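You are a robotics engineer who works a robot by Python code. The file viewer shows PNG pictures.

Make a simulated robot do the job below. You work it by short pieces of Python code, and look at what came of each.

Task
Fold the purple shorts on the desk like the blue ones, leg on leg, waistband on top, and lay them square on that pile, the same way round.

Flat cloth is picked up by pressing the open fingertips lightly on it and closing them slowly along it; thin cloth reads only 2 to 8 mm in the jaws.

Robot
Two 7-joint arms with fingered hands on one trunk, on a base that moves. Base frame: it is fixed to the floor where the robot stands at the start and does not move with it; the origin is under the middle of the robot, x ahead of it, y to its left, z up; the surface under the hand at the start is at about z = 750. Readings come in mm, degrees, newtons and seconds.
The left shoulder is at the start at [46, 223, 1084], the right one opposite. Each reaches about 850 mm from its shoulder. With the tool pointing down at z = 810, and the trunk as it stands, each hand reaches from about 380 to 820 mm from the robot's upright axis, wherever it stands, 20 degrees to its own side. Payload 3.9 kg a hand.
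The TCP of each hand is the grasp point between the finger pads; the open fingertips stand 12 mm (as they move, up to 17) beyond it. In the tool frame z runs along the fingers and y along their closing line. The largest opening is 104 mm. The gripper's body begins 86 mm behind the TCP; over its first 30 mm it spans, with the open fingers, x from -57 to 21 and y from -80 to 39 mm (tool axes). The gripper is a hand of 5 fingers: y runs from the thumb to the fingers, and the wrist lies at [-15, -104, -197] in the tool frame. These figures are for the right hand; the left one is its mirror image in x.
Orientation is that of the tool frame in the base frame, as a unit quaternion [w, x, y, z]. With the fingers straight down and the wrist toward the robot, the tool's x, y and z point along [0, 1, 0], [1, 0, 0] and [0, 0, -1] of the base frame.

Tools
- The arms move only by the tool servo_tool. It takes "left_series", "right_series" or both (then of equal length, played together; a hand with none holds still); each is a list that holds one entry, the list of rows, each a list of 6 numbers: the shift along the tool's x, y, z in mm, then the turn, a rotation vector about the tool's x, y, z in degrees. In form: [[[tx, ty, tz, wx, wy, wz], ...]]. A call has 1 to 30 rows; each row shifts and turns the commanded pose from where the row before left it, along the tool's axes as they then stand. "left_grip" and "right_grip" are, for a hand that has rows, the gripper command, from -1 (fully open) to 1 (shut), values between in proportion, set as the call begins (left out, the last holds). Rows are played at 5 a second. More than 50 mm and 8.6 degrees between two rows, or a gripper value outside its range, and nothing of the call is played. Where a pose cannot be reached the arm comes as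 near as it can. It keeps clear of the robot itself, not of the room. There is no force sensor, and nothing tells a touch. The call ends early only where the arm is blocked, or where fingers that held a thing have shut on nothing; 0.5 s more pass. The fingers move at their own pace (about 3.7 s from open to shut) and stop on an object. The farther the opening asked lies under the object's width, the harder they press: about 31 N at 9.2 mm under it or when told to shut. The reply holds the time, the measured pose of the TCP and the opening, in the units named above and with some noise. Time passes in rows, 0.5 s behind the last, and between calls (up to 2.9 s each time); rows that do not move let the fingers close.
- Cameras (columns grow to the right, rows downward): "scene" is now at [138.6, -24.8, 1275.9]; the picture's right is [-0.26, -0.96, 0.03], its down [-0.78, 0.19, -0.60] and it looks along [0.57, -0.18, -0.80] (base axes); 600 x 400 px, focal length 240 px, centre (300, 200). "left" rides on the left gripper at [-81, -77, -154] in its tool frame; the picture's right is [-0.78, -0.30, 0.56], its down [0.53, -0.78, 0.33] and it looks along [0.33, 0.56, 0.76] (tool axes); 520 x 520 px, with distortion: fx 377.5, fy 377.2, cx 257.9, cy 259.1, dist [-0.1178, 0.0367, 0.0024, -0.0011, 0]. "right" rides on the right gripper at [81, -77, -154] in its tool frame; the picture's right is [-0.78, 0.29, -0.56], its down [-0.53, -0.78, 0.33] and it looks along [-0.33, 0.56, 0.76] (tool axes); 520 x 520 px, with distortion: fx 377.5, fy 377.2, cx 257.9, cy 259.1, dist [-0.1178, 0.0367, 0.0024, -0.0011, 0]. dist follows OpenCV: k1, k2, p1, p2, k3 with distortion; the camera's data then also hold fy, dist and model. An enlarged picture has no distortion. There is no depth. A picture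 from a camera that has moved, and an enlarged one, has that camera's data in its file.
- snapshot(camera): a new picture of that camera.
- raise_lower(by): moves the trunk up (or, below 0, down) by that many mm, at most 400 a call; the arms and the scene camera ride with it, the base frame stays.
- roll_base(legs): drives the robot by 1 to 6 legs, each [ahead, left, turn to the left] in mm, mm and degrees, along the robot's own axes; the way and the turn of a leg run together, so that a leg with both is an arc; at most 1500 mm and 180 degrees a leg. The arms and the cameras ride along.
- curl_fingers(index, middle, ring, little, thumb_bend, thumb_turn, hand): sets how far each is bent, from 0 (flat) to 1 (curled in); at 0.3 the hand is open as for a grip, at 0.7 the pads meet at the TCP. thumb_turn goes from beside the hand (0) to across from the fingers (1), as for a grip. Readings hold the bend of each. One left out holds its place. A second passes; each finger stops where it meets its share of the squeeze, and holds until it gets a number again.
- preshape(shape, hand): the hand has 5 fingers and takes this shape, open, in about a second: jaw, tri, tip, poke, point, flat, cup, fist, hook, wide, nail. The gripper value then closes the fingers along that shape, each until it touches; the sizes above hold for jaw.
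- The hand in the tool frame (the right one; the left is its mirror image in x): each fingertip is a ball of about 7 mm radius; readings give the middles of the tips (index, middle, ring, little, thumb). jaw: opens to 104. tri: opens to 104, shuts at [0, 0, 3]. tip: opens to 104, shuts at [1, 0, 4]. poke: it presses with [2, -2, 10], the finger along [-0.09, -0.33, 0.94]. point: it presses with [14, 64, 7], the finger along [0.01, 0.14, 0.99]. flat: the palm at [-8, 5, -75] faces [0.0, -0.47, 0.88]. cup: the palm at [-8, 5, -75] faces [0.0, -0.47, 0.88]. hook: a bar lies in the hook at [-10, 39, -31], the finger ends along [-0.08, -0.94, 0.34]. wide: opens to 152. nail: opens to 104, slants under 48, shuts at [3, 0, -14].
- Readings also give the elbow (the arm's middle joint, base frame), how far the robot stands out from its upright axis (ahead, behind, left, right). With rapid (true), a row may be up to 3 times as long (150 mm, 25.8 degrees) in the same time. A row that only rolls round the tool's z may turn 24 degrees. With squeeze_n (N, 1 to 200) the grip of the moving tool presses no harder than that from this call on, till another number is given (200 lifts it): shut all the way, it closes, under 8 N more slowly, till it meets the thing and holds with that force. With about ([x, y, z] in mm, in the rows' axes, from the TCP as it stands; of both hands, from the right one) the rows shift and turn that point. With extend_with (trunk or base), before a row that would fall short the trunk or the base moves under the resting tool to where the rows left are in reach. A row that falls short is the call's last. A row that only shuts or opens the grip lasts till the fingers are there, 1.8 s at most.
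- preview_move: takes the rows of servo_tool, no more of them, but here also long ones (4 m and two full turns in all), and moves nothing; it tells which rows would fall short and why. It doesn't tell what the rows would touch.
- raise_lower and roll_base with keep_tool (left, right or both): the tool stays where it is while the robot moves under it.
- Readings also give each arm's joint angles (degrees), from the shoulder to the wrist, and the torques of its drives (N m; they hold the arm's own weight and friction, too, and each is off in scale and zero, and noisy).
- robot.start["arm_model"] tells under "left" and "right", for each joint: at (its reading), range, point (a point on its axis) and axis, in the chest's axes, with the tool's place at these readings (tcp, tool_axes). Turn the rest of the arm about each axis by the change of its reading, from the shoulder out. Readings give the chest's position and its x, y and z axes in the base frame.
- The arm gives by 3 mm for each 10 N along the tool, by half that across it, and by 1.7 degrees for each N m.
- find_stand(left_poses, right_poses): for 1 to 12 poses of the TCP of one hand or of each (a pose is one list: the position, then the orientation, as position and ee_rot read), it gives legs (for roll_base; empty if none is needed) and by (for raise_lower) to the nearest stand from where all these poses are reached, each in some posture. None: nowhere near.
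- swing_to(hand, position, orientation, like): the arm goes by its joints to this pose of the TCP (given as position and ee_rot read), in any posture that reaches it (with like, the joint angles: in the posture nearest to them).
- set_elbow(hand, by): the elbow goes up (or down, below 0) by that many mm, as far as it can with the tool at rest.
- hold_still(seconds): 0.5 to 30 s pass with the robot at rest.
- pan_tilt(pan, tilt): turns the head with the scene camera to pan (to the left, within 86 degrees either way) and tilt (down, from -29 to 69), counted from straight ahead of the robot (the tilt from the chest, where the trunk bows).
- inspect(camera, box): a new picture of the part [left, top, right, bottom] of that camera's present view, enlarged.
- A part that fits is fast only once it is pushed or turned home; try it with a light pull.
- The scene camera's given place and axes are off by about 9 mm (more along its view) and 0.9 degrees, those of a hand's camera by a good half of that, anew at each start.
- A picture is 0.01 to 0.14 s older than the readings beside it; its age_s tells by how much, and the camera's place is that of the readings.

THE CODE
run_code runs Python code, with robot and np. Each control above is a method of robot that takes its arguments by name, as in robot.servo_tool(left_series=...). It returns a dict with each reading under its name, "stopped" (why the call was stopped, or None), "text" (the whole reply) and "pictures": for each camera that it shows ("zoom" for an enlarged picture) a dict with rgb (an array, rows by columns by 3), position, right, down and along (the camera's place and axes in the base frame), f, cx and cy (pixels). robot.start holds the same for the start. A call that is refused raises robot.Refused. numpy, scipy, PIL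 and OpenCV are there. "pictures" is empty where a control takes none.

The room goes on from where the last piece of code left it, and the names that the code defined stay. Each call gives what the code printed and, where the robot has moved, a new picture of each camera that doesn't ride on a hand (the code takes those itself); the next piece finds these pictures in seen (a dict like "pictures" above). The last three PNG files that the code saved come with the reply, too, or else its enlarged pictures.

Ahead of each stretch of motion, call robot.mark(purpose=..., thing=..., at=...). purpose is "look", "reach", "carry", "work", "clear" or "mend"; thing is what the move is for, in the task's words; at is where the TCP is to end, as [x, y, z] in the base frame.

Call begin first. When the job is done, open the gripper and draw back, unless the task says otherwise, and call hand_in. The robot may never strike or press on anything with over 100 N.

Request:
begin()

```text
The code runs in /workdir/runs/start0.
clock: 0.0
left_position: [557.5, 95.7, 983.7]
left_ee_rot: [-0.001, 0.707, 0.707, -0.001]
left_gripper_width: 103.6
left_shape: jaw
left_bend: [0.3, 0.3, 0.3, 0.3, 0.3, 0.97]
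left_fingertips: [[-5.1, 58.2, 2.6], [10.9, 58.6, 3.9], [28.8, 59.9, 0.6], [42.6, 56.1, -19.0], [-0.4, -59.3, 1.9]]
left_joint angles: [92.3, 29.5, -65.5, 100.9, 55.1, -96.9, 61.4]
left_joint torques: [11.76, 0.1, 4.97, 0.76, -0.77, 0.53, 0.01]
left_elbow: [340.0, 369.0, 1067.1]
right_position: [440.3, -337.2, 968.1]
right_ee_rot: [-0.001, 0.706, 0.708, -0.001]
right_gripper_width: 103.6
right_shape: jaw
right_bend: [0.3, 0.3, 0.3, 0.3, 0.3, 0.97]
right_fingertips: [[5.4, 58.0, 3.3], [-10.7, 59.0, 4.1], [-28.7, 59.0, 0.1], [-43.0, 57.6, -18.8], [0.0, -58.9, 2.1]]
right_joint angles: [1.0, 123.6, 4.9, 125.2, 87.1, -41.6, 51.3]
right_joint torques: [7.64, 10.51, 5.72, -3.03, -0.37, 0.43, 0.02]
right_elbow: [86.0, -495.0, 1263.0]
trunk travel left (down, up): [-205.0, 187.0]
robot x, y, heading: [0.1, -1.6, 0.1]
stands out: [630.0, 410.0, 440.0, 580.0]
chest position: [7.8, -1.1, 1088.0]
chest axes: [[0.992, 0.0002, -0.1266], [0.0, 1.0, 0.001], [0.1266, -0.001, 0.992]]
head pan, tilt: [-15.3, 46.3]
at 0 s; pictures: scene
```

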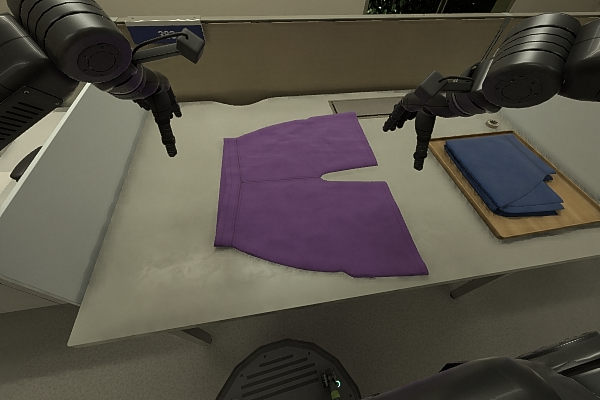

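```python
import json
from PIL import Image
print({k:(v if k not in('pictures','text','arm_model') else '') for k,v in robot.start.items()})
p=robot.start['pictures']['scene']
print({k:v for k,v in p.items() if k!='rgb'})
print(robot.start['arm_model'])
r=robot.inspect(camera='scene',box=[420,110,600,250])
z=r['pictures']['zoom']; print({k:v for k,v in z.items() if k!='rgb'}, z['rgb'].shape)
Image.fromarray(z['rgb']).save('a.png')
r=robot.inspect(camera='scene',box=[190,90,450,290])
z2=r['pictures']['zoom'];print({k:v for k,v in z2.items() if k!='rgb'}, z2['rgb'].shape)
Image.fromarray(z2['rgb']).save('b.png')
```

```text
{'stopped': None, 'text': '', 'clock': 0.0, 'left_position': [557.5, 95.7, 983.7], 'left_ee_rot': [-0.001, 0.707, 0.707, -0.001], 'left_gripper_width': 103.6, 'left_shape': 'jaw', 'left_bend': [0.3, 0.3, 0.3, 0.3, 0.3, 0.97], 'left_fingertips': [[-5.1, 58.2, 2.6], [10.9, 58.6, 3.9], [28.8, 59.9, 0.6], [42.6, 56.1, -19.0], [-0.4, -59.3, 1.9]], 'left_joint angles': [92.3, 29.5, -65.5, 100.9, 55.1, -96.9, 61.4], 'left_joint torques': [11.76, 0.1, 4.97, 0.76, -0.77, 0.53, 0.01], 'left_elbow': [340.0, 369.0, 1067.1], 'right_position': [440.3, -337.2, 968.1], 'right_ee_rot': [-0.001, 0.706, 0.708, -0.001], 'right_gripper_width': 103.6, 'right_shape': 'jaw', 'right_bend': [0.3, 0.3, 0.3, 0.3, 0.3, 0.97], 'right_fingertips': [[5.4, 58.0, 3.3], [-10.7, 59.0, 4.1], [-28.7, 59.0, 0.1], [-43.0, 57.6, -18.8], [0.0, -58.9, 2.1]], 'right_joint angles': [1.0, 123.6, 4.9, 125.2, 87.1, -41.6, 51.3], 'right_joint torques': [7.64, 10.51, 5.72, -3.03, -0.37, 0.43, 0.02], 'right_elbow': [86.0, -495.0, 1263.0], 'trunk travel left (down, up)': [-205.0, 187.0], 'robot x, y, heading': [0.1, -1.6, 0.1], 'stands out': [630.0, 410.0, 440.0, 580.0], 'chest position': [7.8, -1.1, 1088.0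], 'chest axes': [[0.992, 0.0002, -0.1266], [0.0, 1.0, 0.001], [0.1266, -0.001, 0.992]], 'head pan, tilt': [-15.3, 46.3], 'pictures': '', 'arm_model': ''}
{'position': array([ 138.6,  -24.8, 1275.9]), 'right': array([-0.2611, -0.9648,  0.0323]), 'down': array([-0.7792,  0.1909, -0.5969]), 'along': array([ 0.5697, -0.1811, -0.8016]), 'f': 240.1, 'cx': 300.0, 'cy': 200.0, 'age_s': 0.038}
{'left': {'at': [92.31, 29.51, -65.53, 100.94, 55.09, -96.86, 61.37], 'range': [[-66.0, 170.0], [-23.0, 147.0], [-147.0, 147.0], [2.0, 144.0], [-164.0, 164.0], [-115.0, 115.0], [-172.0, 172.0]], 'point': [[38.5, 154.7, 0.3], [38.5, 224.2, 0.3], [124.0, 272.6, 3.8], [332.0, 369.7, 20.6], [375.6, 292.1, 63.5], [428.6, 113.0, 149.6], [467.0, 113.0, 110.2]], 'axis': [[-0.0001, -1.0, 0.001], [-0.0416, 0.001, 0.9991], [-0.8696, -0.4925, -0.0357], [0.2417, -0.3615, -0.9005], [-0.2577, 0.8708, -0.4187], [-0.6288, -0.4802, -0.6116], [-0.6976, 0.001, 0.7165]], 'slides': [False, False, False, False, False, False, False], 'tcp': [557.1, 97.8, -32.9], 'tool_axes': [[-0.0002, 1.0, -0.0015], [0.992, 0.0004, 0.1259], [0.1259, -0.0015, -0.992]]}, 'right': {'at': [0.97, 123.64, 4.93, 125.15, 87.14, -41.59, 51.26], 'range': [[-66.0, 170.0], [-23.0, 147.0], [-147.0, 147.0], [2.0, 144.0], [-164.0, 164.0], [-115.0, 115.0], [-172.0, 172.0]], 'point': [[38.5, -152.4, 0.6], [38.4, -221.9, 0.7], [37.4, -303.7, 55.2], [55.0, -493.6, 184.2], [145.6, -456.5, 170.5], [314.0, -350.0, 119.9], [352.4, -350.0, 80.5]], 'axis': [[-0.0001, -1.0, 0.001], [-0.9998, 0.0001, -0.0182], [-0.0102, -0.832, 0.5547], [-0.101, 0.5527, 0.8272], [0.8193, 0.518, -0.246], [0.5587, -0.6245, 0.5458], [0.6984, -0.0007, -0.7157]], 'slides': [False, False, False, False, False, False, False], 'tcp': [442.7, -335.2, -62.5], 'tool_axes': [[-0.0007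, 1.0, -0.0017], [0.9919, 0.0009, 0.127], [0.127, -0.0016, -0.9919]]}}
{'position': array([ 138.6,  -24.8, 1275.9]), 'right': array([-0.2611, -0.9648,  0.0323]), 'down': array([-0.7792,  0.1909, -0.5969]), 'along': array([ 0.5697, -0.1811, -0.8016]), 'f': 686.0, 'cx': -257.1, 'cy': 257.1, 'age_s': 0.038} (400, 600, 3)
{'position': array([ 138.6,  -24.8, 1275.9]), 'right': array([-0.2611, -0.9648,  0.0323]), 'down': array([-0.7792,  0.1909, -0.5969]), 'along': array([ 0.5697, -0.1811, -0.8016]), 'f': 480.2, 'cx': 260.0, 'cy': 220.0, 'age_s': 0.038} (400, 600, 3)
at 0 s; pictures: a.png, b.png
```

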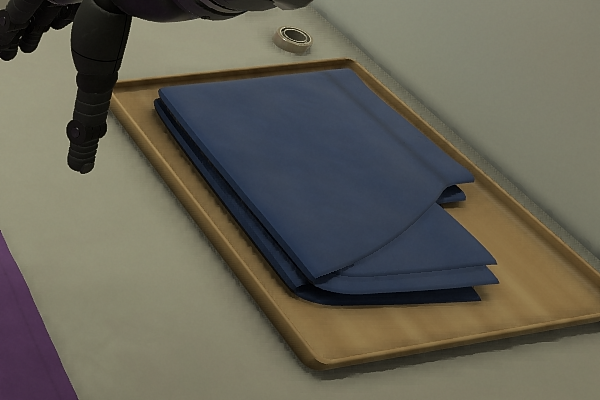

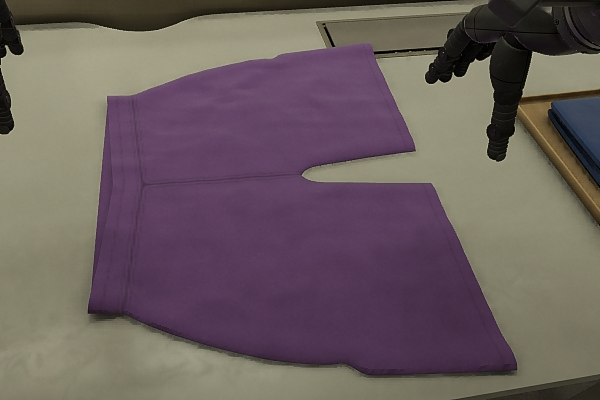

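```python
import cv2
from PIL import Image, ImageDraw
from scipy.spatial.transform import Rotation as R
def proj(p,P):
    P=np.asarray(P,float)-np.asarray(p['position'])
    x=P@np.asarray(p['right']);y=P@np.asarray(p['down']);z=P@np.asarray(p['along'])
    x=x/z;y=y/z
    if p.get('dist') is not None:
        k1,k2,p1,p2,k3=p['dist'];r2=x*x+y*y
        f=1+k1*r2+k2*r2*r2+k3*r2**3
        x,y=x*f+2*p1*x*y+p2*(r2+2*x*x),y*f+p1*(r2+2*y*y)+2*p2*x*y
    fx=p.get('fx',p.get('f'));fy=p.get('fy',fx)
    return np.stack([x*fx+p['cx'],y*fy+p['cy']],-1),z
def ray(p,u,v):
    fx=p.get('fx',p.get('f'));fy=p.get('fy',fx)
    x=(u-p['cx'])/fx;y=(v-p['cy'])/fy
    if p.get('dist') is not None:
        o=cv2.undistortPoints(np.array([[[x,y]]],float),np.eye(3),np.array(p['dist'],float));x,y=o[0,0]
    d=x*np.asarray(p['right'])+y*np.asarray(p['down'])+np.asarray(p['along'])
    return d/np.linalg.norm(d)
def hit(p,u,v,z=750):
    d=ray(p,u,v);o=np.asarray(p['position']);return o+d*(z-o[2])/d[2]
def ortho(p,xr,yr,z=750,s=1.0,grid=50,gain=1.0):
    # picture: up=+x, left=+y
    xs=np.arange(xr[1],xr[0],-1/s);ys=np.arange(yr[1],yr[0],-1/s)
    X,Y=np.meshgrid(xs,ys,indexing='ij')
    uv,zz=proj(p,np.stack([X,Y,np.full_like(X,z)],-1))
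    uv[zz<=0]=-10
    im=cv2.remap(p['rgb'],uv[...,0].astype('f4'),uv[...,1].astype('f4'),cv2.INTER_CUBIC)
    im=np.clip(im*float(gain),0,255).astype('u1')
    im=Image.fromarray(im);d=ImageDraw.Draw(im,'RGBA')
    if grid:
        for x in range(int(np.ceil(xr[0]/grid))*grid,int(xr[1])+1,grid):
            v=(xr[1]-x)*s;d.line([(0,v),(im.width,v)],fill=(255,255,0,50));d.text((2,v-10),str(x),fill=(255,255,0,255))
        for y in range(int(np.ceil(yr[0]/grid))*grid,int(yr[1])+1,grid):
            u=(yr[1]-y)*s;d.line([(u,0),(u,im.height)],fill=(255,255,0,50));d.text((u+2,2),str(y),fill=(255,255,0,255))
    return im
ortho(p,(250,950),(-850,450),s=1,gain=1.5).save('a.png')
ortho(z,(250,750),(-850,-350),z=770,s=2,gain=1.8).save('b.png')
ortho(z2,(280,900),(-400,200),z=752,s=1.6,gain=1.8).save('c.png')
```

```text
at 0 s; pictures: a.png, b.png, c.png
```

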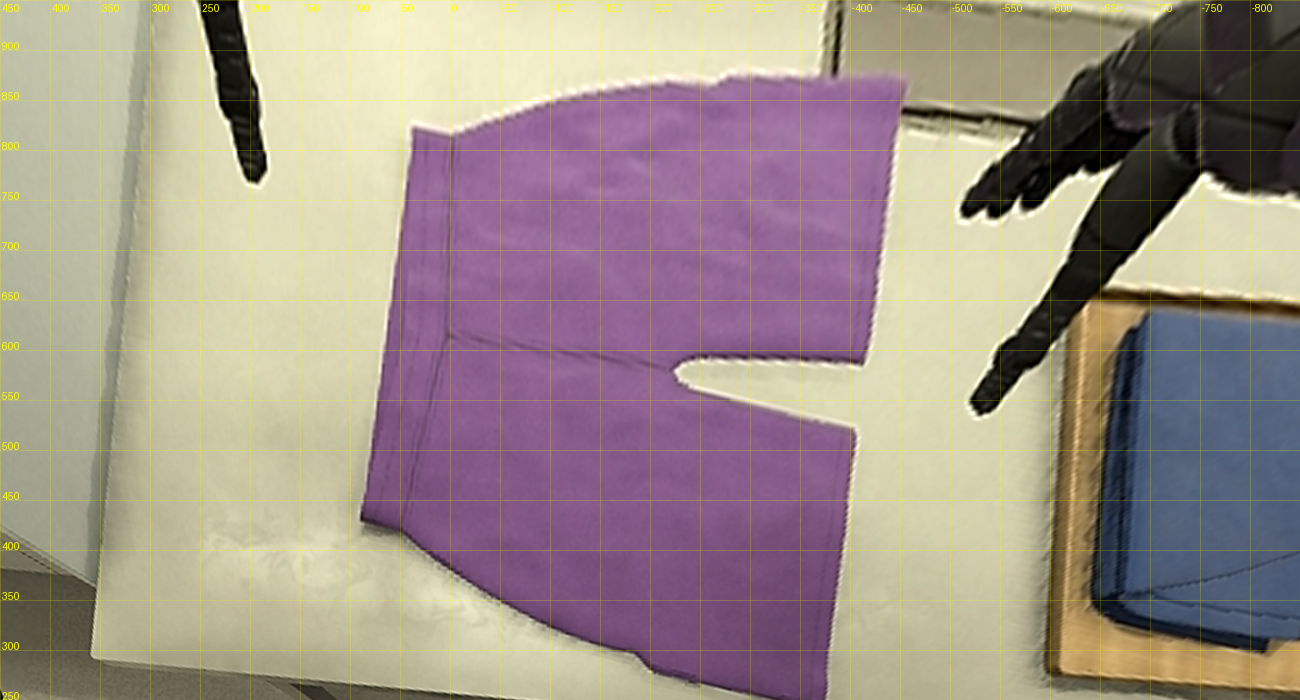

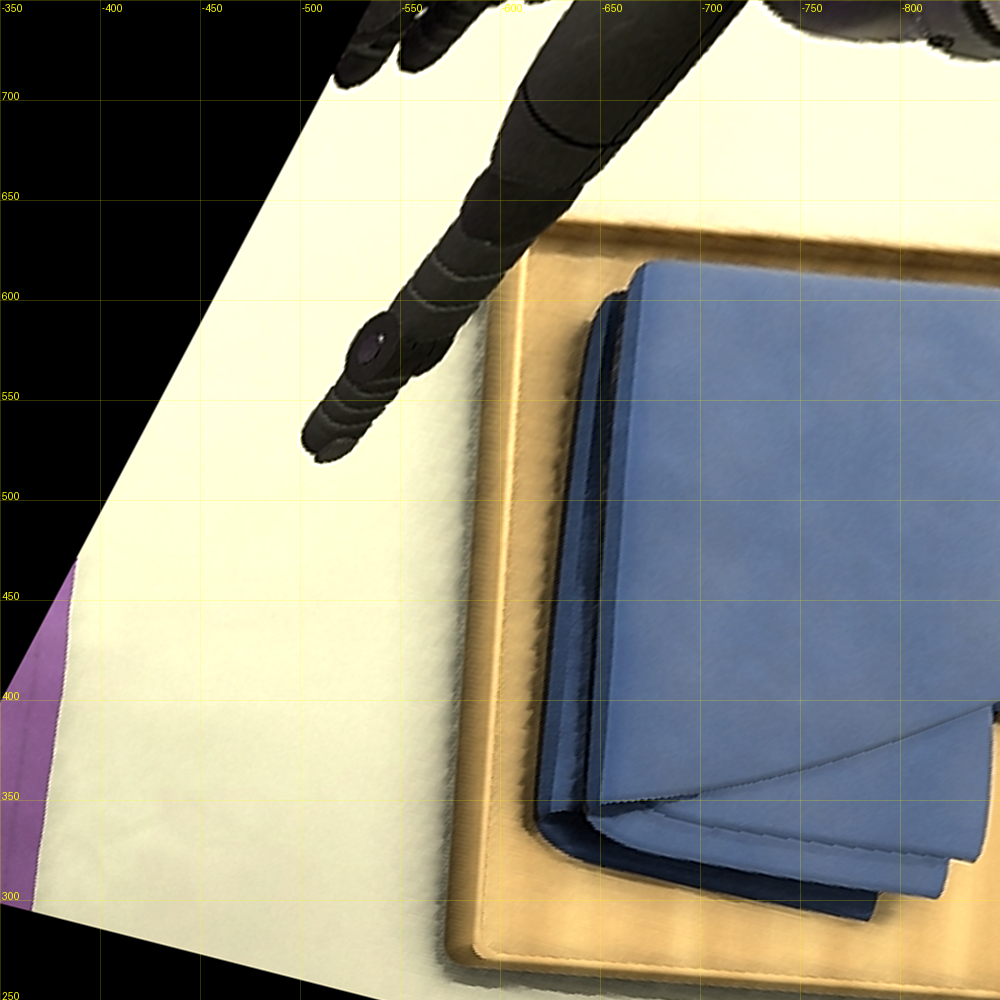

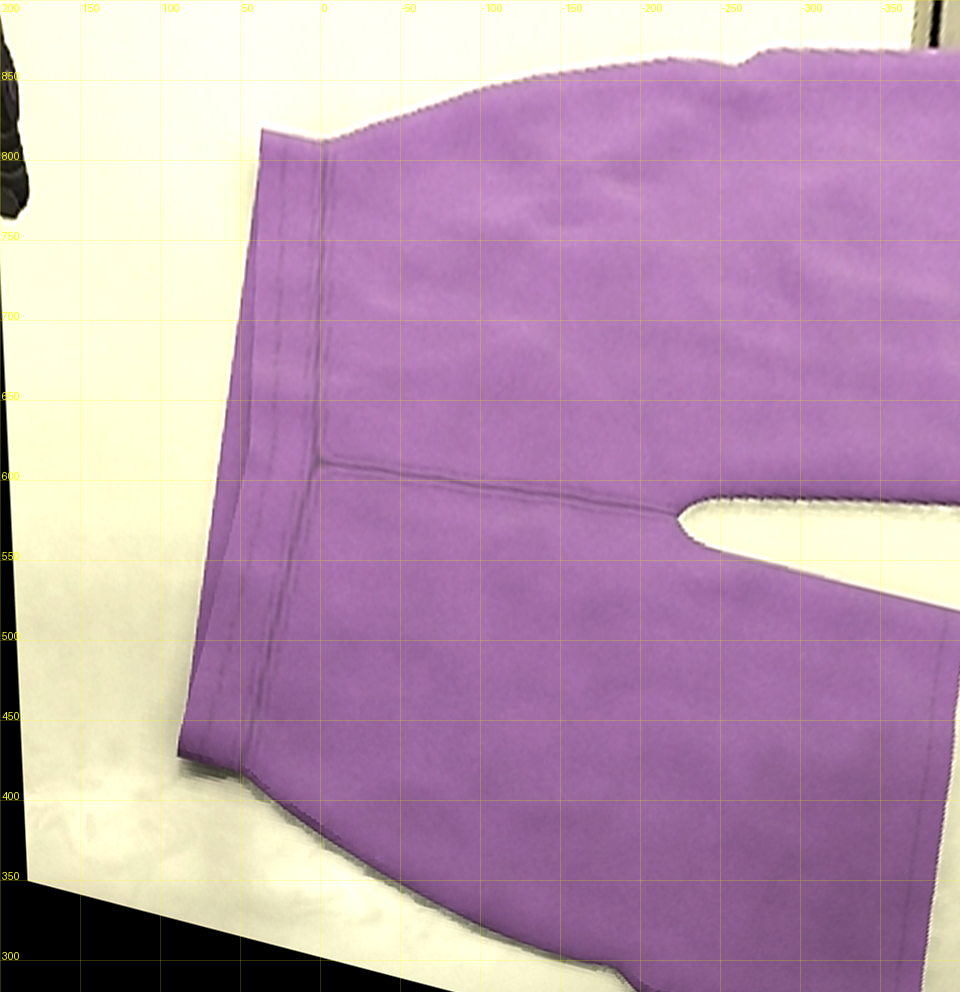

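```python
def zoom(cam,box):
    return robot.inspect(camera=cam,box=box)['pictures']['zoom']
def save(p,name,gain=1.0,gamma=1.0):
    im=p['rgb'] if isinstance(p,dict) else np.asarray(p)
    im=np.clip(255*((im/255.)**gamma)*gain,0,255).astype('u1');Image.fromarray(im).save(name)
za=zoom('scene',[480,160,580,227]);save(cv2.resize(za['rgb'],None,fx=2,fy=2,interpolation=cv2.INTER_CUBIC),'a.png',1.4,0.7)
zb=zoom('scene',[435,122,555,202]);save(cv2.resize(zb['rgb'],None,fx=2,fy=2,interpolation=cv2.INTER_CUBIC),'b.png',1.4,0.7)
ortho(z,(200,750),(-1050,-550),z=785,s=2,gain=1.6).save('c.png')
```

```text
at 0 s; pictures: a.png, b.png, c.png
```

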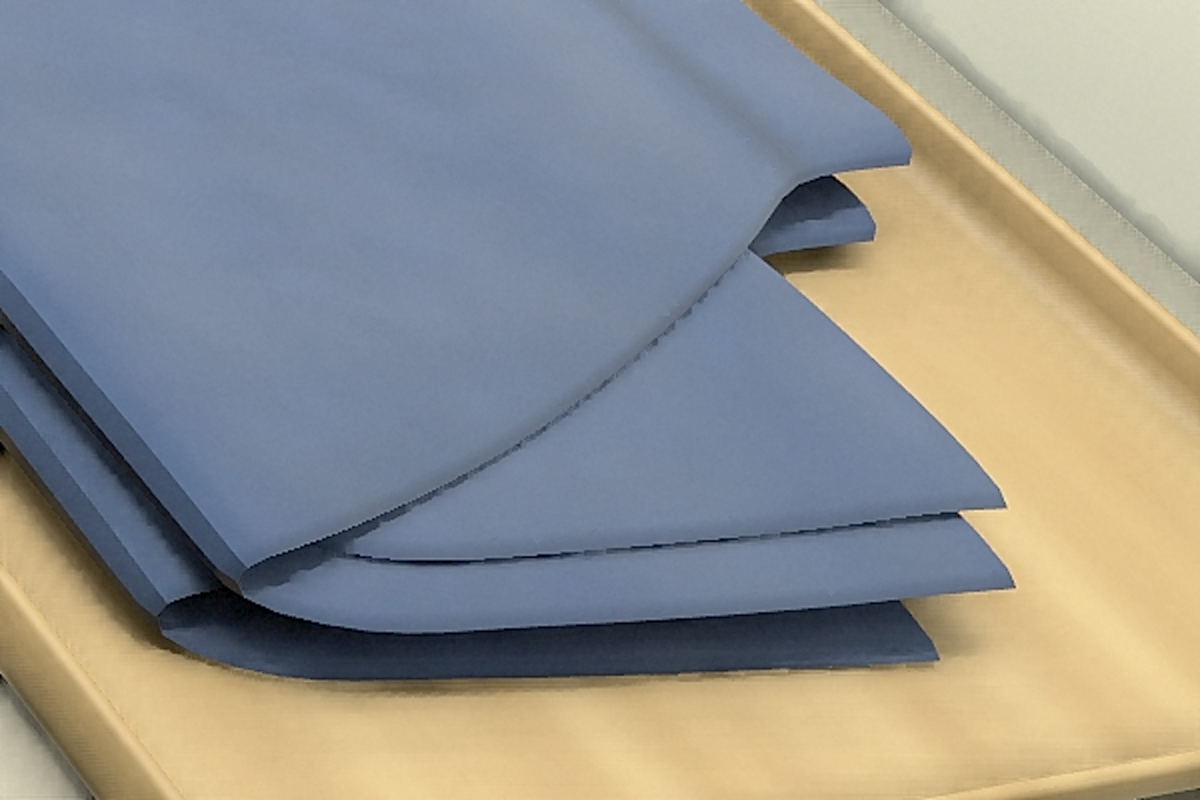

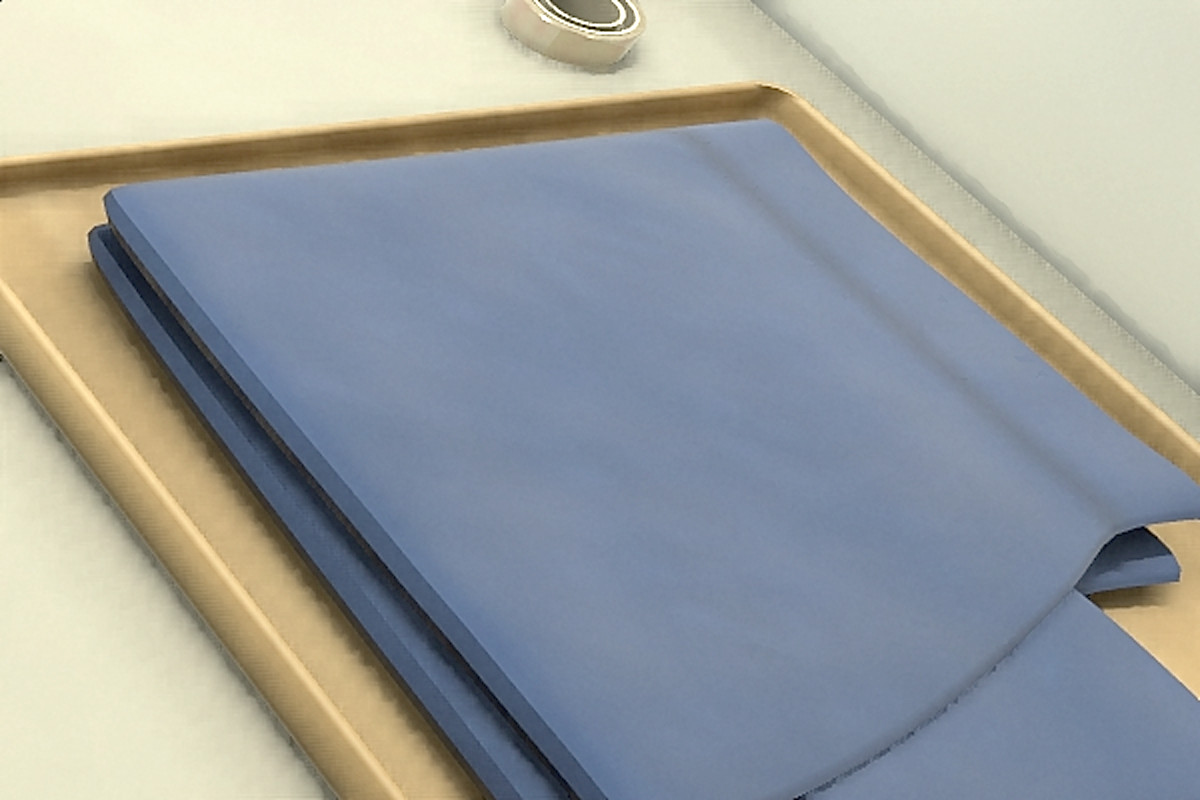

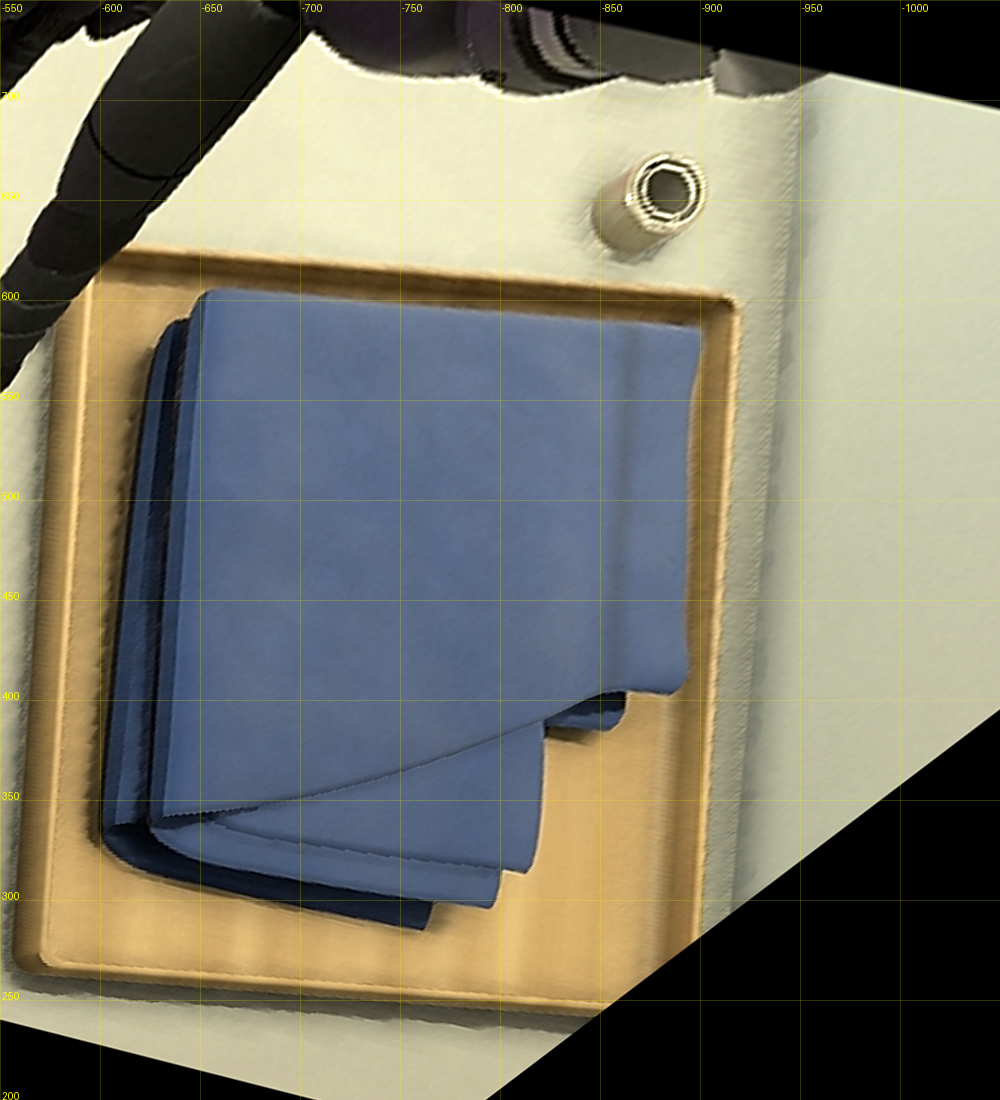

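```python
L0=robot.snapshot(camera='left')['pictures']['left'];R0=robot.snapshot(camera='right')['pictures']['right']
print({k:v for k,v in L0.items() if k!='rgb'});print({k:v for k,v in R0.items() if k!='rgb'})
save(cv2.resize(L0['rgb'],None,fx=2,fy=2,interpolation=cv2.INTER_CUBIC),'a.png');save(cv2.resize(R0['rgb'],None,fx=2,fy=2,interpolation=cv2.INTER_CUBIC),'b.png')
S0=p
ortho(p,(100,1100),(-1000,400),s=0.9,gain=1.3).save('c.png')
```

```text
{'position': array([ 480.8,   13.9, 1138.3]), 'right': array([-0.2962, -0.7758, -0.557 ]), 'down': array([-0.7787,  0.5339, -0.3295]), 'along': array([ 0.553 ,  0.3362, -0.7624]), 'f': 377.5, 'cx': 257.9, 'cy': 259.1, 'fy': 377.2, 'dist': array([-0.1178,  0.0367,  0.0024, -0.0011,  0.    ]), 'model': 'radial', 'age_s': 0.032}
{'position': array([ 363.4, -256.4, 1121.2]), 'right': array([ 0.2987, -0.7761,  0.5554]), 'down': array([-0.776 , -0.5363, -0.3319]), 'along': array([ 0.5555, -0.3318, -0.7625]), 'f': 377.5, 'cx': 257.9, 'cy': 259.1, 'fy': 377.2, 'dist': array([-0.1178,  0.0367,  0.0024, -0.0011,  0.    ]), 'model': 'radial', 'age_s': 0.022}
at 0 s; pictures: a.png, b.png, c.png
```

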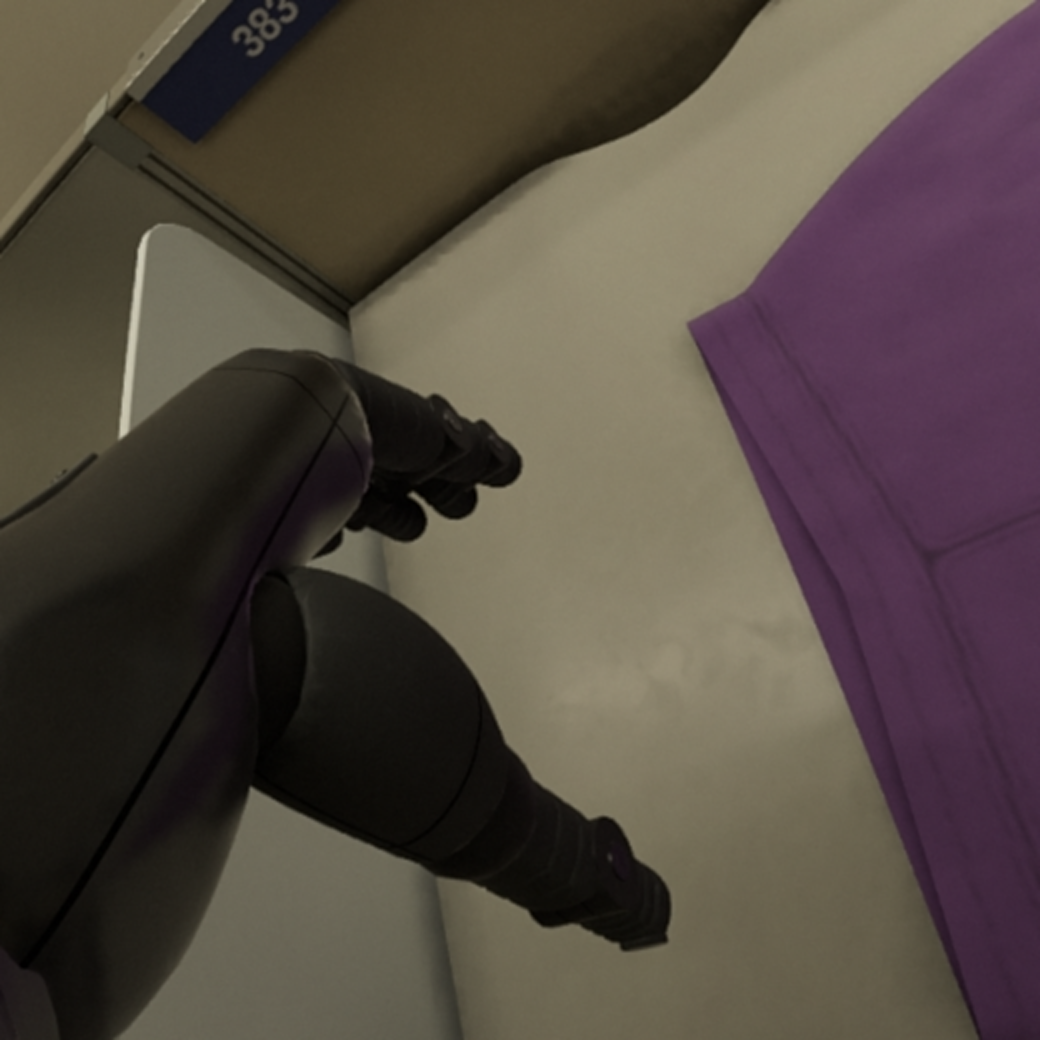

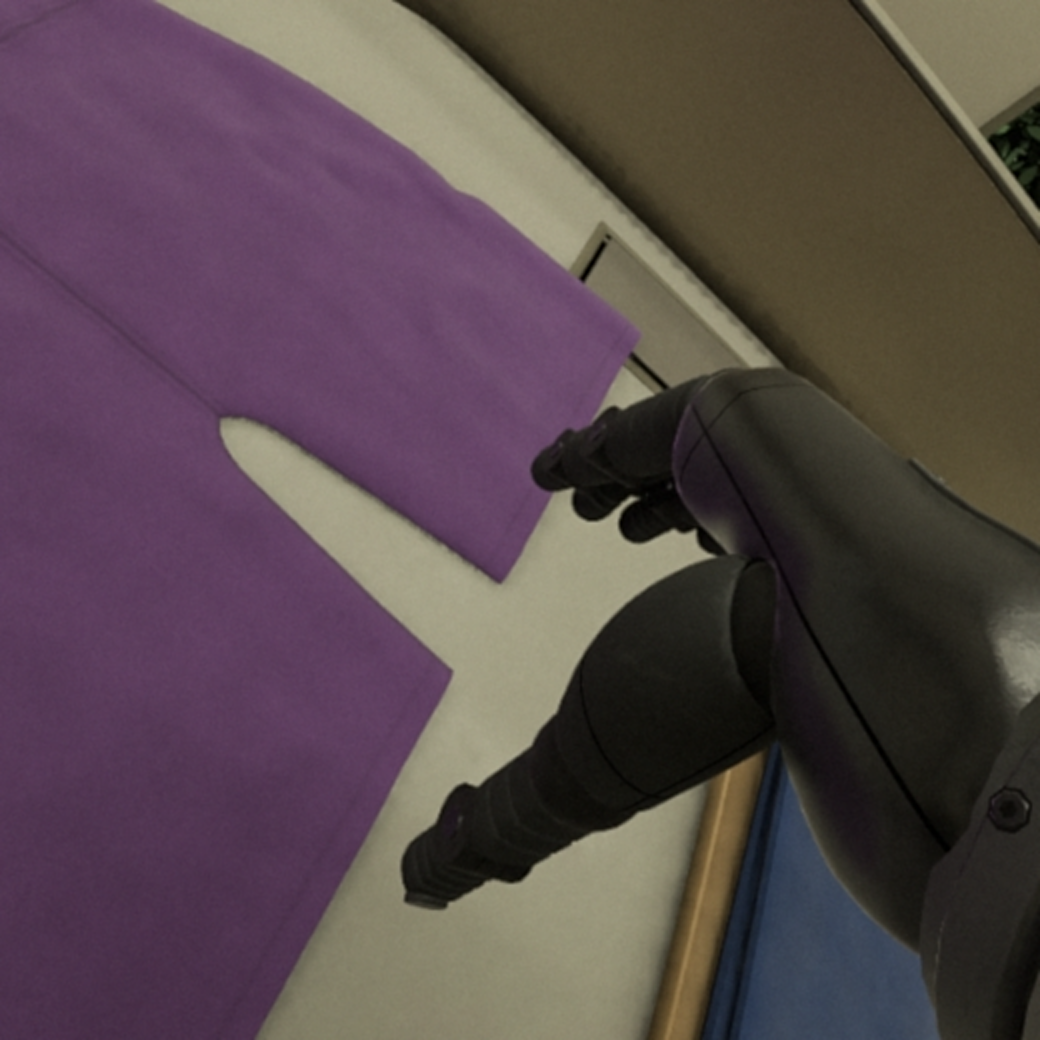

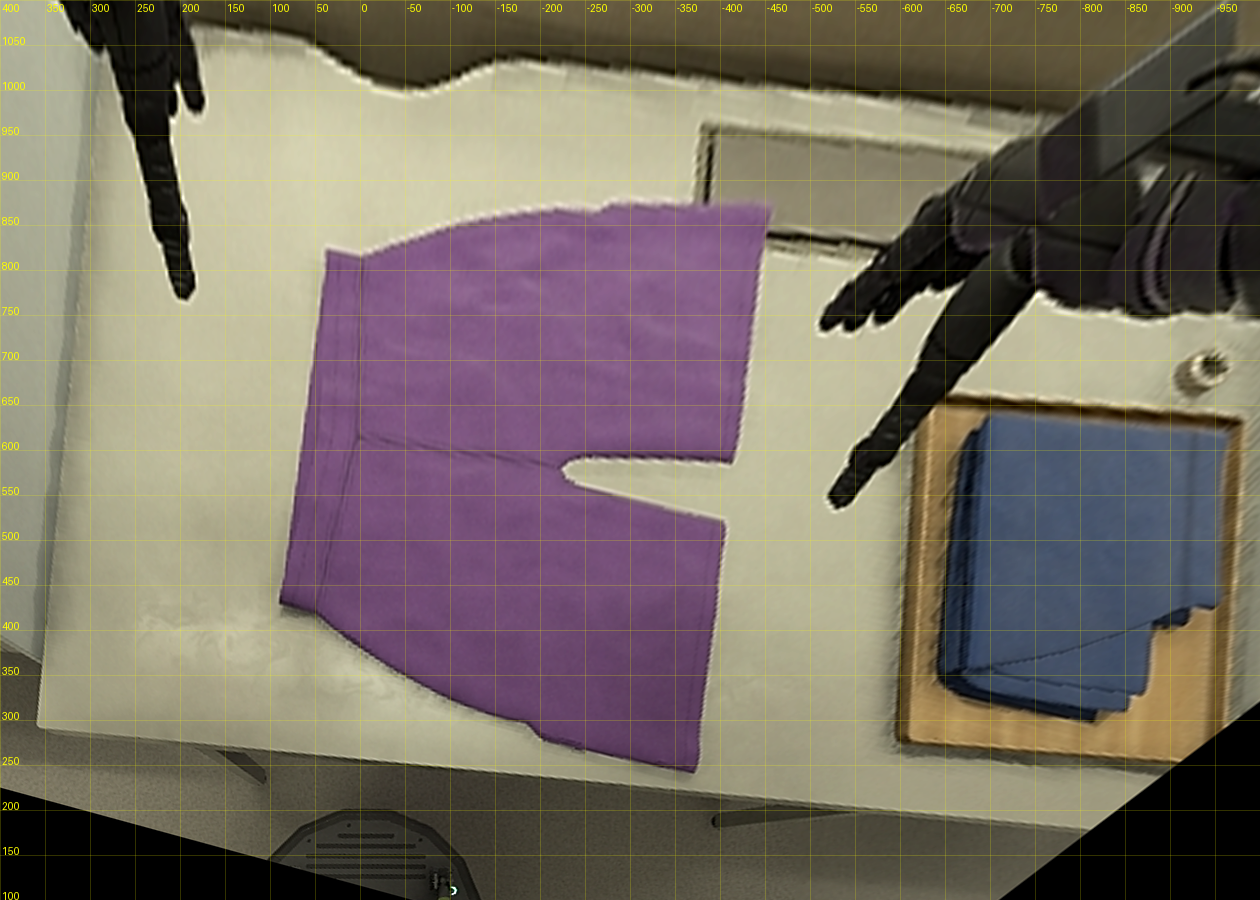

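```python
def tri(obs):
    A=np.zeros((3,3));b=np.zeros(3)
    for p_,u,v in obs:
        d=ray(p_,u,v);M=np.eye(3)-np.outer(d,d);A+=M;b+=M@np.asarray(p_['position'])
    X=np.linalg.solve(A,b)
    return X.round(1),[round(float(np.linalg.norm(np.cross(X-p_['position'],ray(p_,u,v)))),1) for p_,u,v in obs]
h=lambda u,v:((u+.5)/2-.5,(v+.5)/2-.5)
F={'farwaist':(L0,h(688,323),(107,96)),'junction':(L0,h(933,554),(144,185)),'crotch':(R0,h(220,420),(301,175)),'farin':(R0,h(502,583),(416,150)),'nearin':(R0,h(453,671),(432,183)),'farout':(R0,h(641,334),(372,44))}
for k,(c,a,b) in F.items():
    print(k,tri([(c,*a),(z2,*b)]),hit(c,*a,z=754).round(),hit(z2,*b,z=754).round())
print(hit(z2,88,313,754),hit(z2,517,370,754))
def Rt(yaw=0,pitch=0,roll=0):
    # fingers down, wrist toward robot; yaw about base z; pitch>0 fingers point forward; roll>0 fingers point left
    B=np.array([[0,1,0],[1,0,0],[0,0,-1]],float).T
    return R.from_euler('z',yaw,degrees=True)*R.from_euler('x',roll,degrees=True)*R.from_euler('y',-pitch,degrees=True)*R.from_matrix(B)
def q(r): x=r.as_quat();return [float(x[3]),float(x[0]),float(x[1]),float(x[2])]
def pose(P,r): return [float(v) for v in P]+q(r)
for nm,lp,rp in [('far',[pose([800,0,760],Rt(-8))],[pose([850,-340,760],Rt(-8))]),
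                 ('near',[pose([440,50,770],Rt(-8))],[pose([290,-260,770],Rt(-8))]),
                 ('both',[pose([800,0,760],Rt(-8)),pose([440,50,770],Rt(-8))],[pose([850,-340,760],Rt(-8)),pose([290,-260,770],Rt(-8))])]:
    r=robot.find_stand(left_poses=lp,right_poses=rp);print(nm,r['text'])
```

```text
farwaist (array([787.1,  27.3, 778.6]), [6.5, 6.5]) [811.  22. 754.] [816.  36. 754.]
junction (array([594.5,  -6.7, 772.2]), [7.2, 7.2]) [602. -15. 754.] [608.   1. 754.]
crotch (array([ 593.1, -233.6,  727.1]), [3.3, 3.3]) [ 574. -237.  754.] [ 574. -222.  754.]
farin (array([ 604. , -434.1,  725.9]), [2.3, 2.3]) [ 585. -423.  754.] [ 582. -412.  754.]
nearin (array([ 530.7, -422.7,  730.4]), [1.4, 1.4]) [ 520. -414.  754.] [ 515. -405.  754.]
farout (array([ 883.1, -470.7,  737.7]), [0.8, 0.8]) [ 862. -462.  754.] [ 859. -457.  754.]
[426.48279698  88.39850686 754.        ] [ 238.89894863 -367.70424427  754.        ]
far legs: [[150.0, -75.0, 0.0]]
by: -100.0
near legs: []
by: 100.0
both legs: [[300.0, -75.0, 0.0]]
by: 100.0
at 0 s; pictures: scene
```

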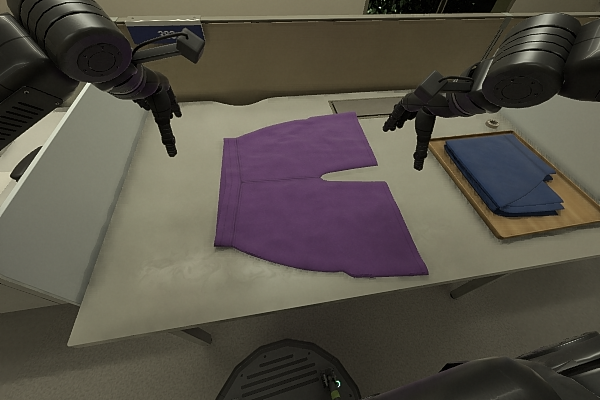

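```python
def up(p,f=2): return cv2.resize(p['rgb'],None,fx=f,fy=f,interpolation=cv2.INTER_CUBIC)
save(up(zoom('scene',[195,195,285,255])),'a.png',1.3,0.7)
save(up(zoom('scene',[335,225,435,291])),'b.png',1.3,0.7)
save(up(zoom('left',[330,130,520,320])),'c.png',1.3,0.7)
```

```text
at 0 s; pictures: a.png, b.png, c.png
```

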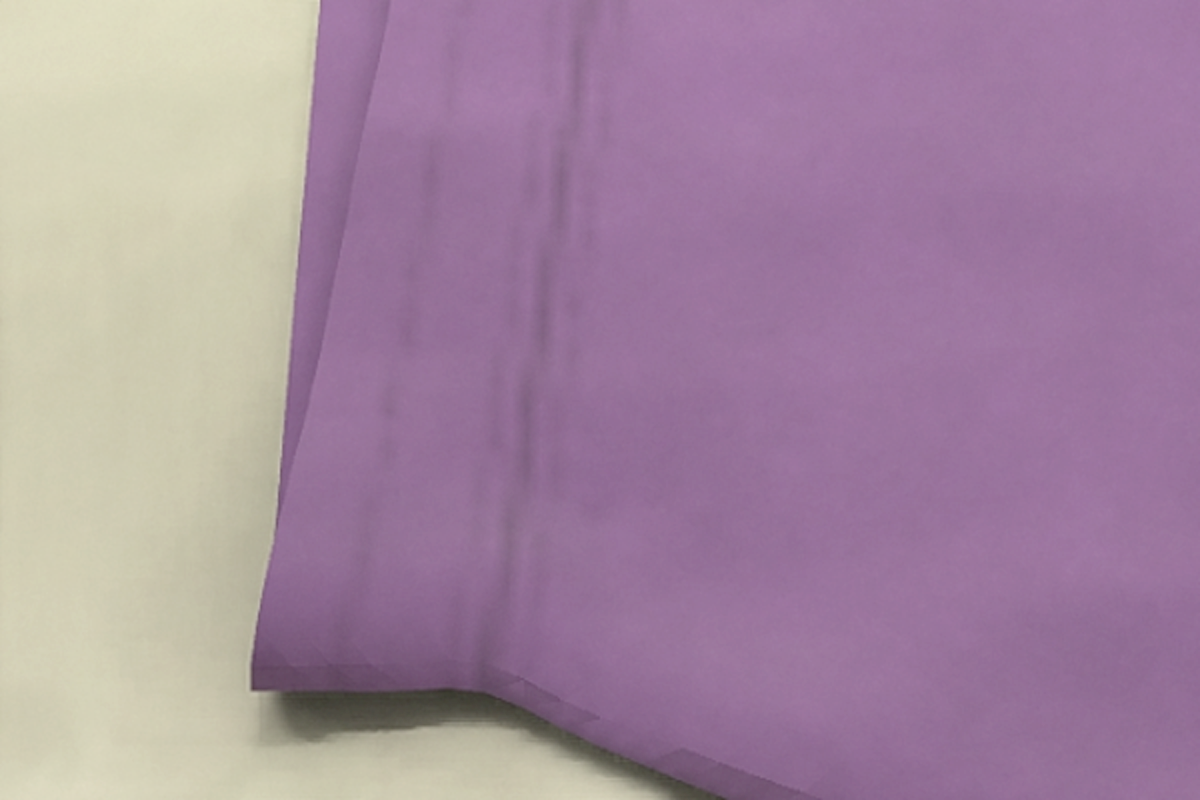

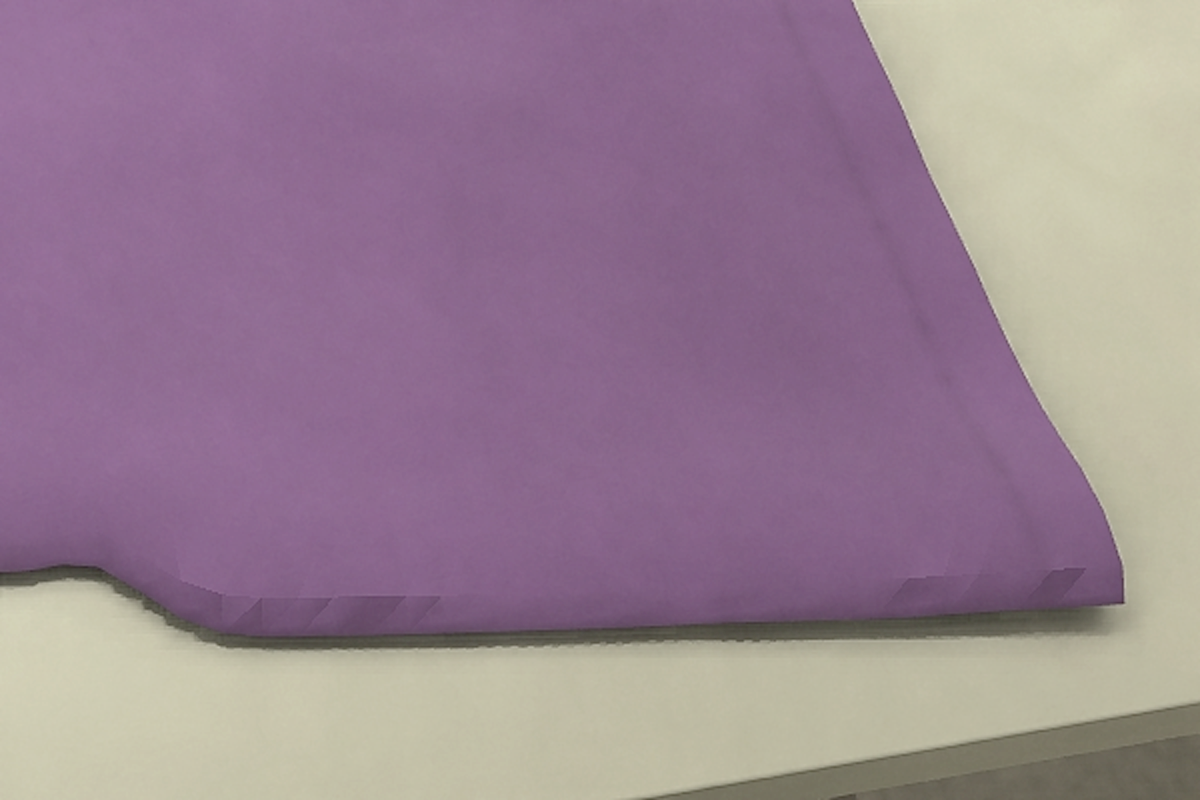

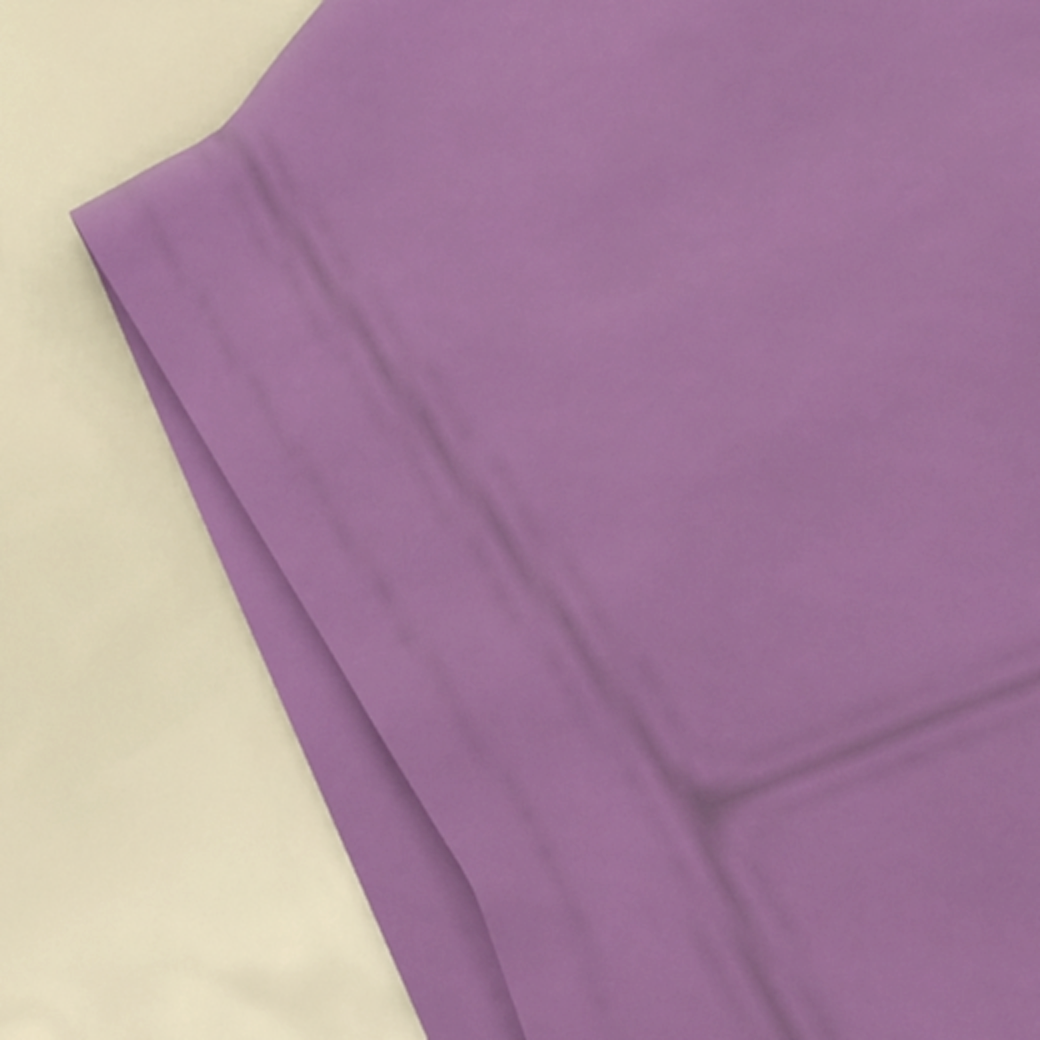

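```python
from scipy.optimize import least_squares
AM=robot.start['arm_model']
def fk(side,qq):
    m=AM[side];Rm=np.eye(3);t=np.zeros(3);pts=[]
    for i in range(7):
        a=np.array(m['axis'][i]);a/=np.linalg.norm(a);c=np.array(m['point'][i])
        pts.append(Rm@c+t)
        Ri=R.from_rotvec(a*np.radians(qq[i]-m['at'][i])).as_matrix()
        t=t+Rm@(c-Ri@c);Rm=Rm@Ri
    return Rm@np.array(m['tcp'])+t,Rm@np.array(m['tool_axes']).T,pts
def chest(bx,by,hd,dz=0):
    Z=R.from_euler('z',hd,degrees=True).as_matrix()
    return np.array([bx,by,0])+Z@np.array([7.7,0.5,1088+dz]),Z@np.array(robot.start['chest axes']).T
def ik(side,P,rot,ch,q0,w=0.02):
    c,C=ch;Pc=C.T@(np.array(P)-c);Rc=C.T@rot.as_matrix()
    lo,hi=np.array(AM[side]['range']).T
    q0=np.clip(q0,lo+3.01,hi-3.01)
    def f(x):
        p_,R_,_=fk(side,x)
        return np.r_[p_-Pc,R.from_matrix(Rc.T@R_).as_rotvec()*200,w*(x-q0)]
    s=least_squares(f,q0,bounds=(lo+3,hi-3),max_nfev=60)
    e=f(s.x);return s.x,np.linalg.norm(e[:3]),np.degrees(np.linalg.norm(e[3:6])/200),C@fk(side,s.x)[2][3]+c
TH=-7.9
O=np.array([618.5,52.]);V=np.array([np.cos(np.radians(TH)),np.sin(np.radians(TH))]);U=np.array([V[1],-V[0]])
def W(u,v,z): return np.r_[O+u*U+v*V,z]
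def UV(P): d=np.asarray(P)[:2]-O;return np.array([d@U,d@V])
for st in [(130,-150,0),(150,-150,0),(150,-170,0)]:
    print(st)
    for side,P in [('left',W(35,170,765)),('right',W(440,290,765))]:
        x,e,ea,el=ik(side,P,Rt(TH),chest(*st),np.array(AM[side]['at']));print(' ',side,P.round(),x.round(),round(e,1),round(ea,1),el.round())
for st in [(0,-150,0),(-100,-150,0),(-150,-150,0),(0,-150,0,150)]:
    print(st)
    for side,P in [('left',W(35,-135,775)),('right',W(440,-255,775))]:
        x,e,ea,el=ik(side,P,Rt(TH,40),chest(*st),np.array(AM[side]['at']));print(' ',side,P.round(),x.round(),round(e,1),round(ea,1),el.round())
for uv in [(183,330),(211,343),(452,297),(500,276)]: print(uv,hit(S0,*uv,z=0).round(),hit(S0,*uv,z=650).round())
save(up(zoom('scene',[150,290,400,400])),'a.png',1.5,0.6)
save(up(zoom('scene',[420,240,600,360])),'b.png',1.5,0.6)
```

```text
(130, -150, 0)
  left [782.  -6. 765.] [ 74.  29. -74.  76.  46. -60.  43.] 0.0 0.0 [450. 219. 974.]
  right [ 845. -424.  765.] [-63. 144.  35.  80.  65. -22.  79.] 66.6 8.0 [ 437. -555. 1160.]
(150, -150, 0)
  left [782.  -6. 765.] [ 73.  32. -74.  82.  44. -62.  46.] 0.0 0.0 [461. 232. 972.]
  right [ 845. -424.  765.] [-63. 144.  35.  81.  64. -23.  80.] 53.5 6.7 [ 457. -555. 1160.]
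(150, -170, 0)
  left [782.  -6. 765.] [ 73.  34. -74.  82.  45. -61.  44.] 0.0 0.0 [454. 224. 973.]
  right [ 845. -424.  765.] [-63. 144.  36.  83.  62. -24.  83.] 59.0 7.5 [ 457. -574. 1161.]
(0, -150, 0)
  left [480.  36. 775.] [ 54.  60. -91. 126. -35. -62. 102.] 0.0 0.0 [178. 348. 958.]
  right [ 305. -349.  775.] [-25.  42. -41. 141. -73. -64.  84.] 8.2 2.3 [ -76. -580.  861.]
(-100, -150, 0)
  left [480.  36. 775.] [ 53.  51. -77. 109. -26. -49.  95.] 0.0 0.0 [107. 318. 933.]
  right [ 305. -349.  775.] [ -6.  37. -35. 136. -48. -62.  70.] 0.0 0.0 [-100. -561.  820.]
(-150, -150, 0)
  left [480.  36. 775.] [ 52.  45. -70.  98. -22. -41.  89.] 0.0 0.0 [ 72. 295. 916.]
  right [ 305. -349.  775.] [-63. 144.  19. 135. -10. -85. 145.] 34.3 10.4 [ 155. -559. 1157.]
(0, -150, 0, 150)
  left [480.  36. 775.] [  56.   45. -113.   99.  -51.  -67.  128.] 0.0 0.0 [ 223.  294. 1066.]
  right [ 305. -349.  775.] [-15.  40. -52. 113. -80. -65. 108.] 0.1 0.0 [ -41. -571.  988.]
(183, 330) [446. 414.   0.] [290. 191. 650.]
(211, 343) [359. 292.   0.] [247. 131. 650.]
(452, 297) [ 250. -917.    0.] [ 193. -462.  650.]
(500, 276) [  278. -1249.     0.] [ 207. -625.  650.]
at 0 s; pictures: a.png, b.png
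```

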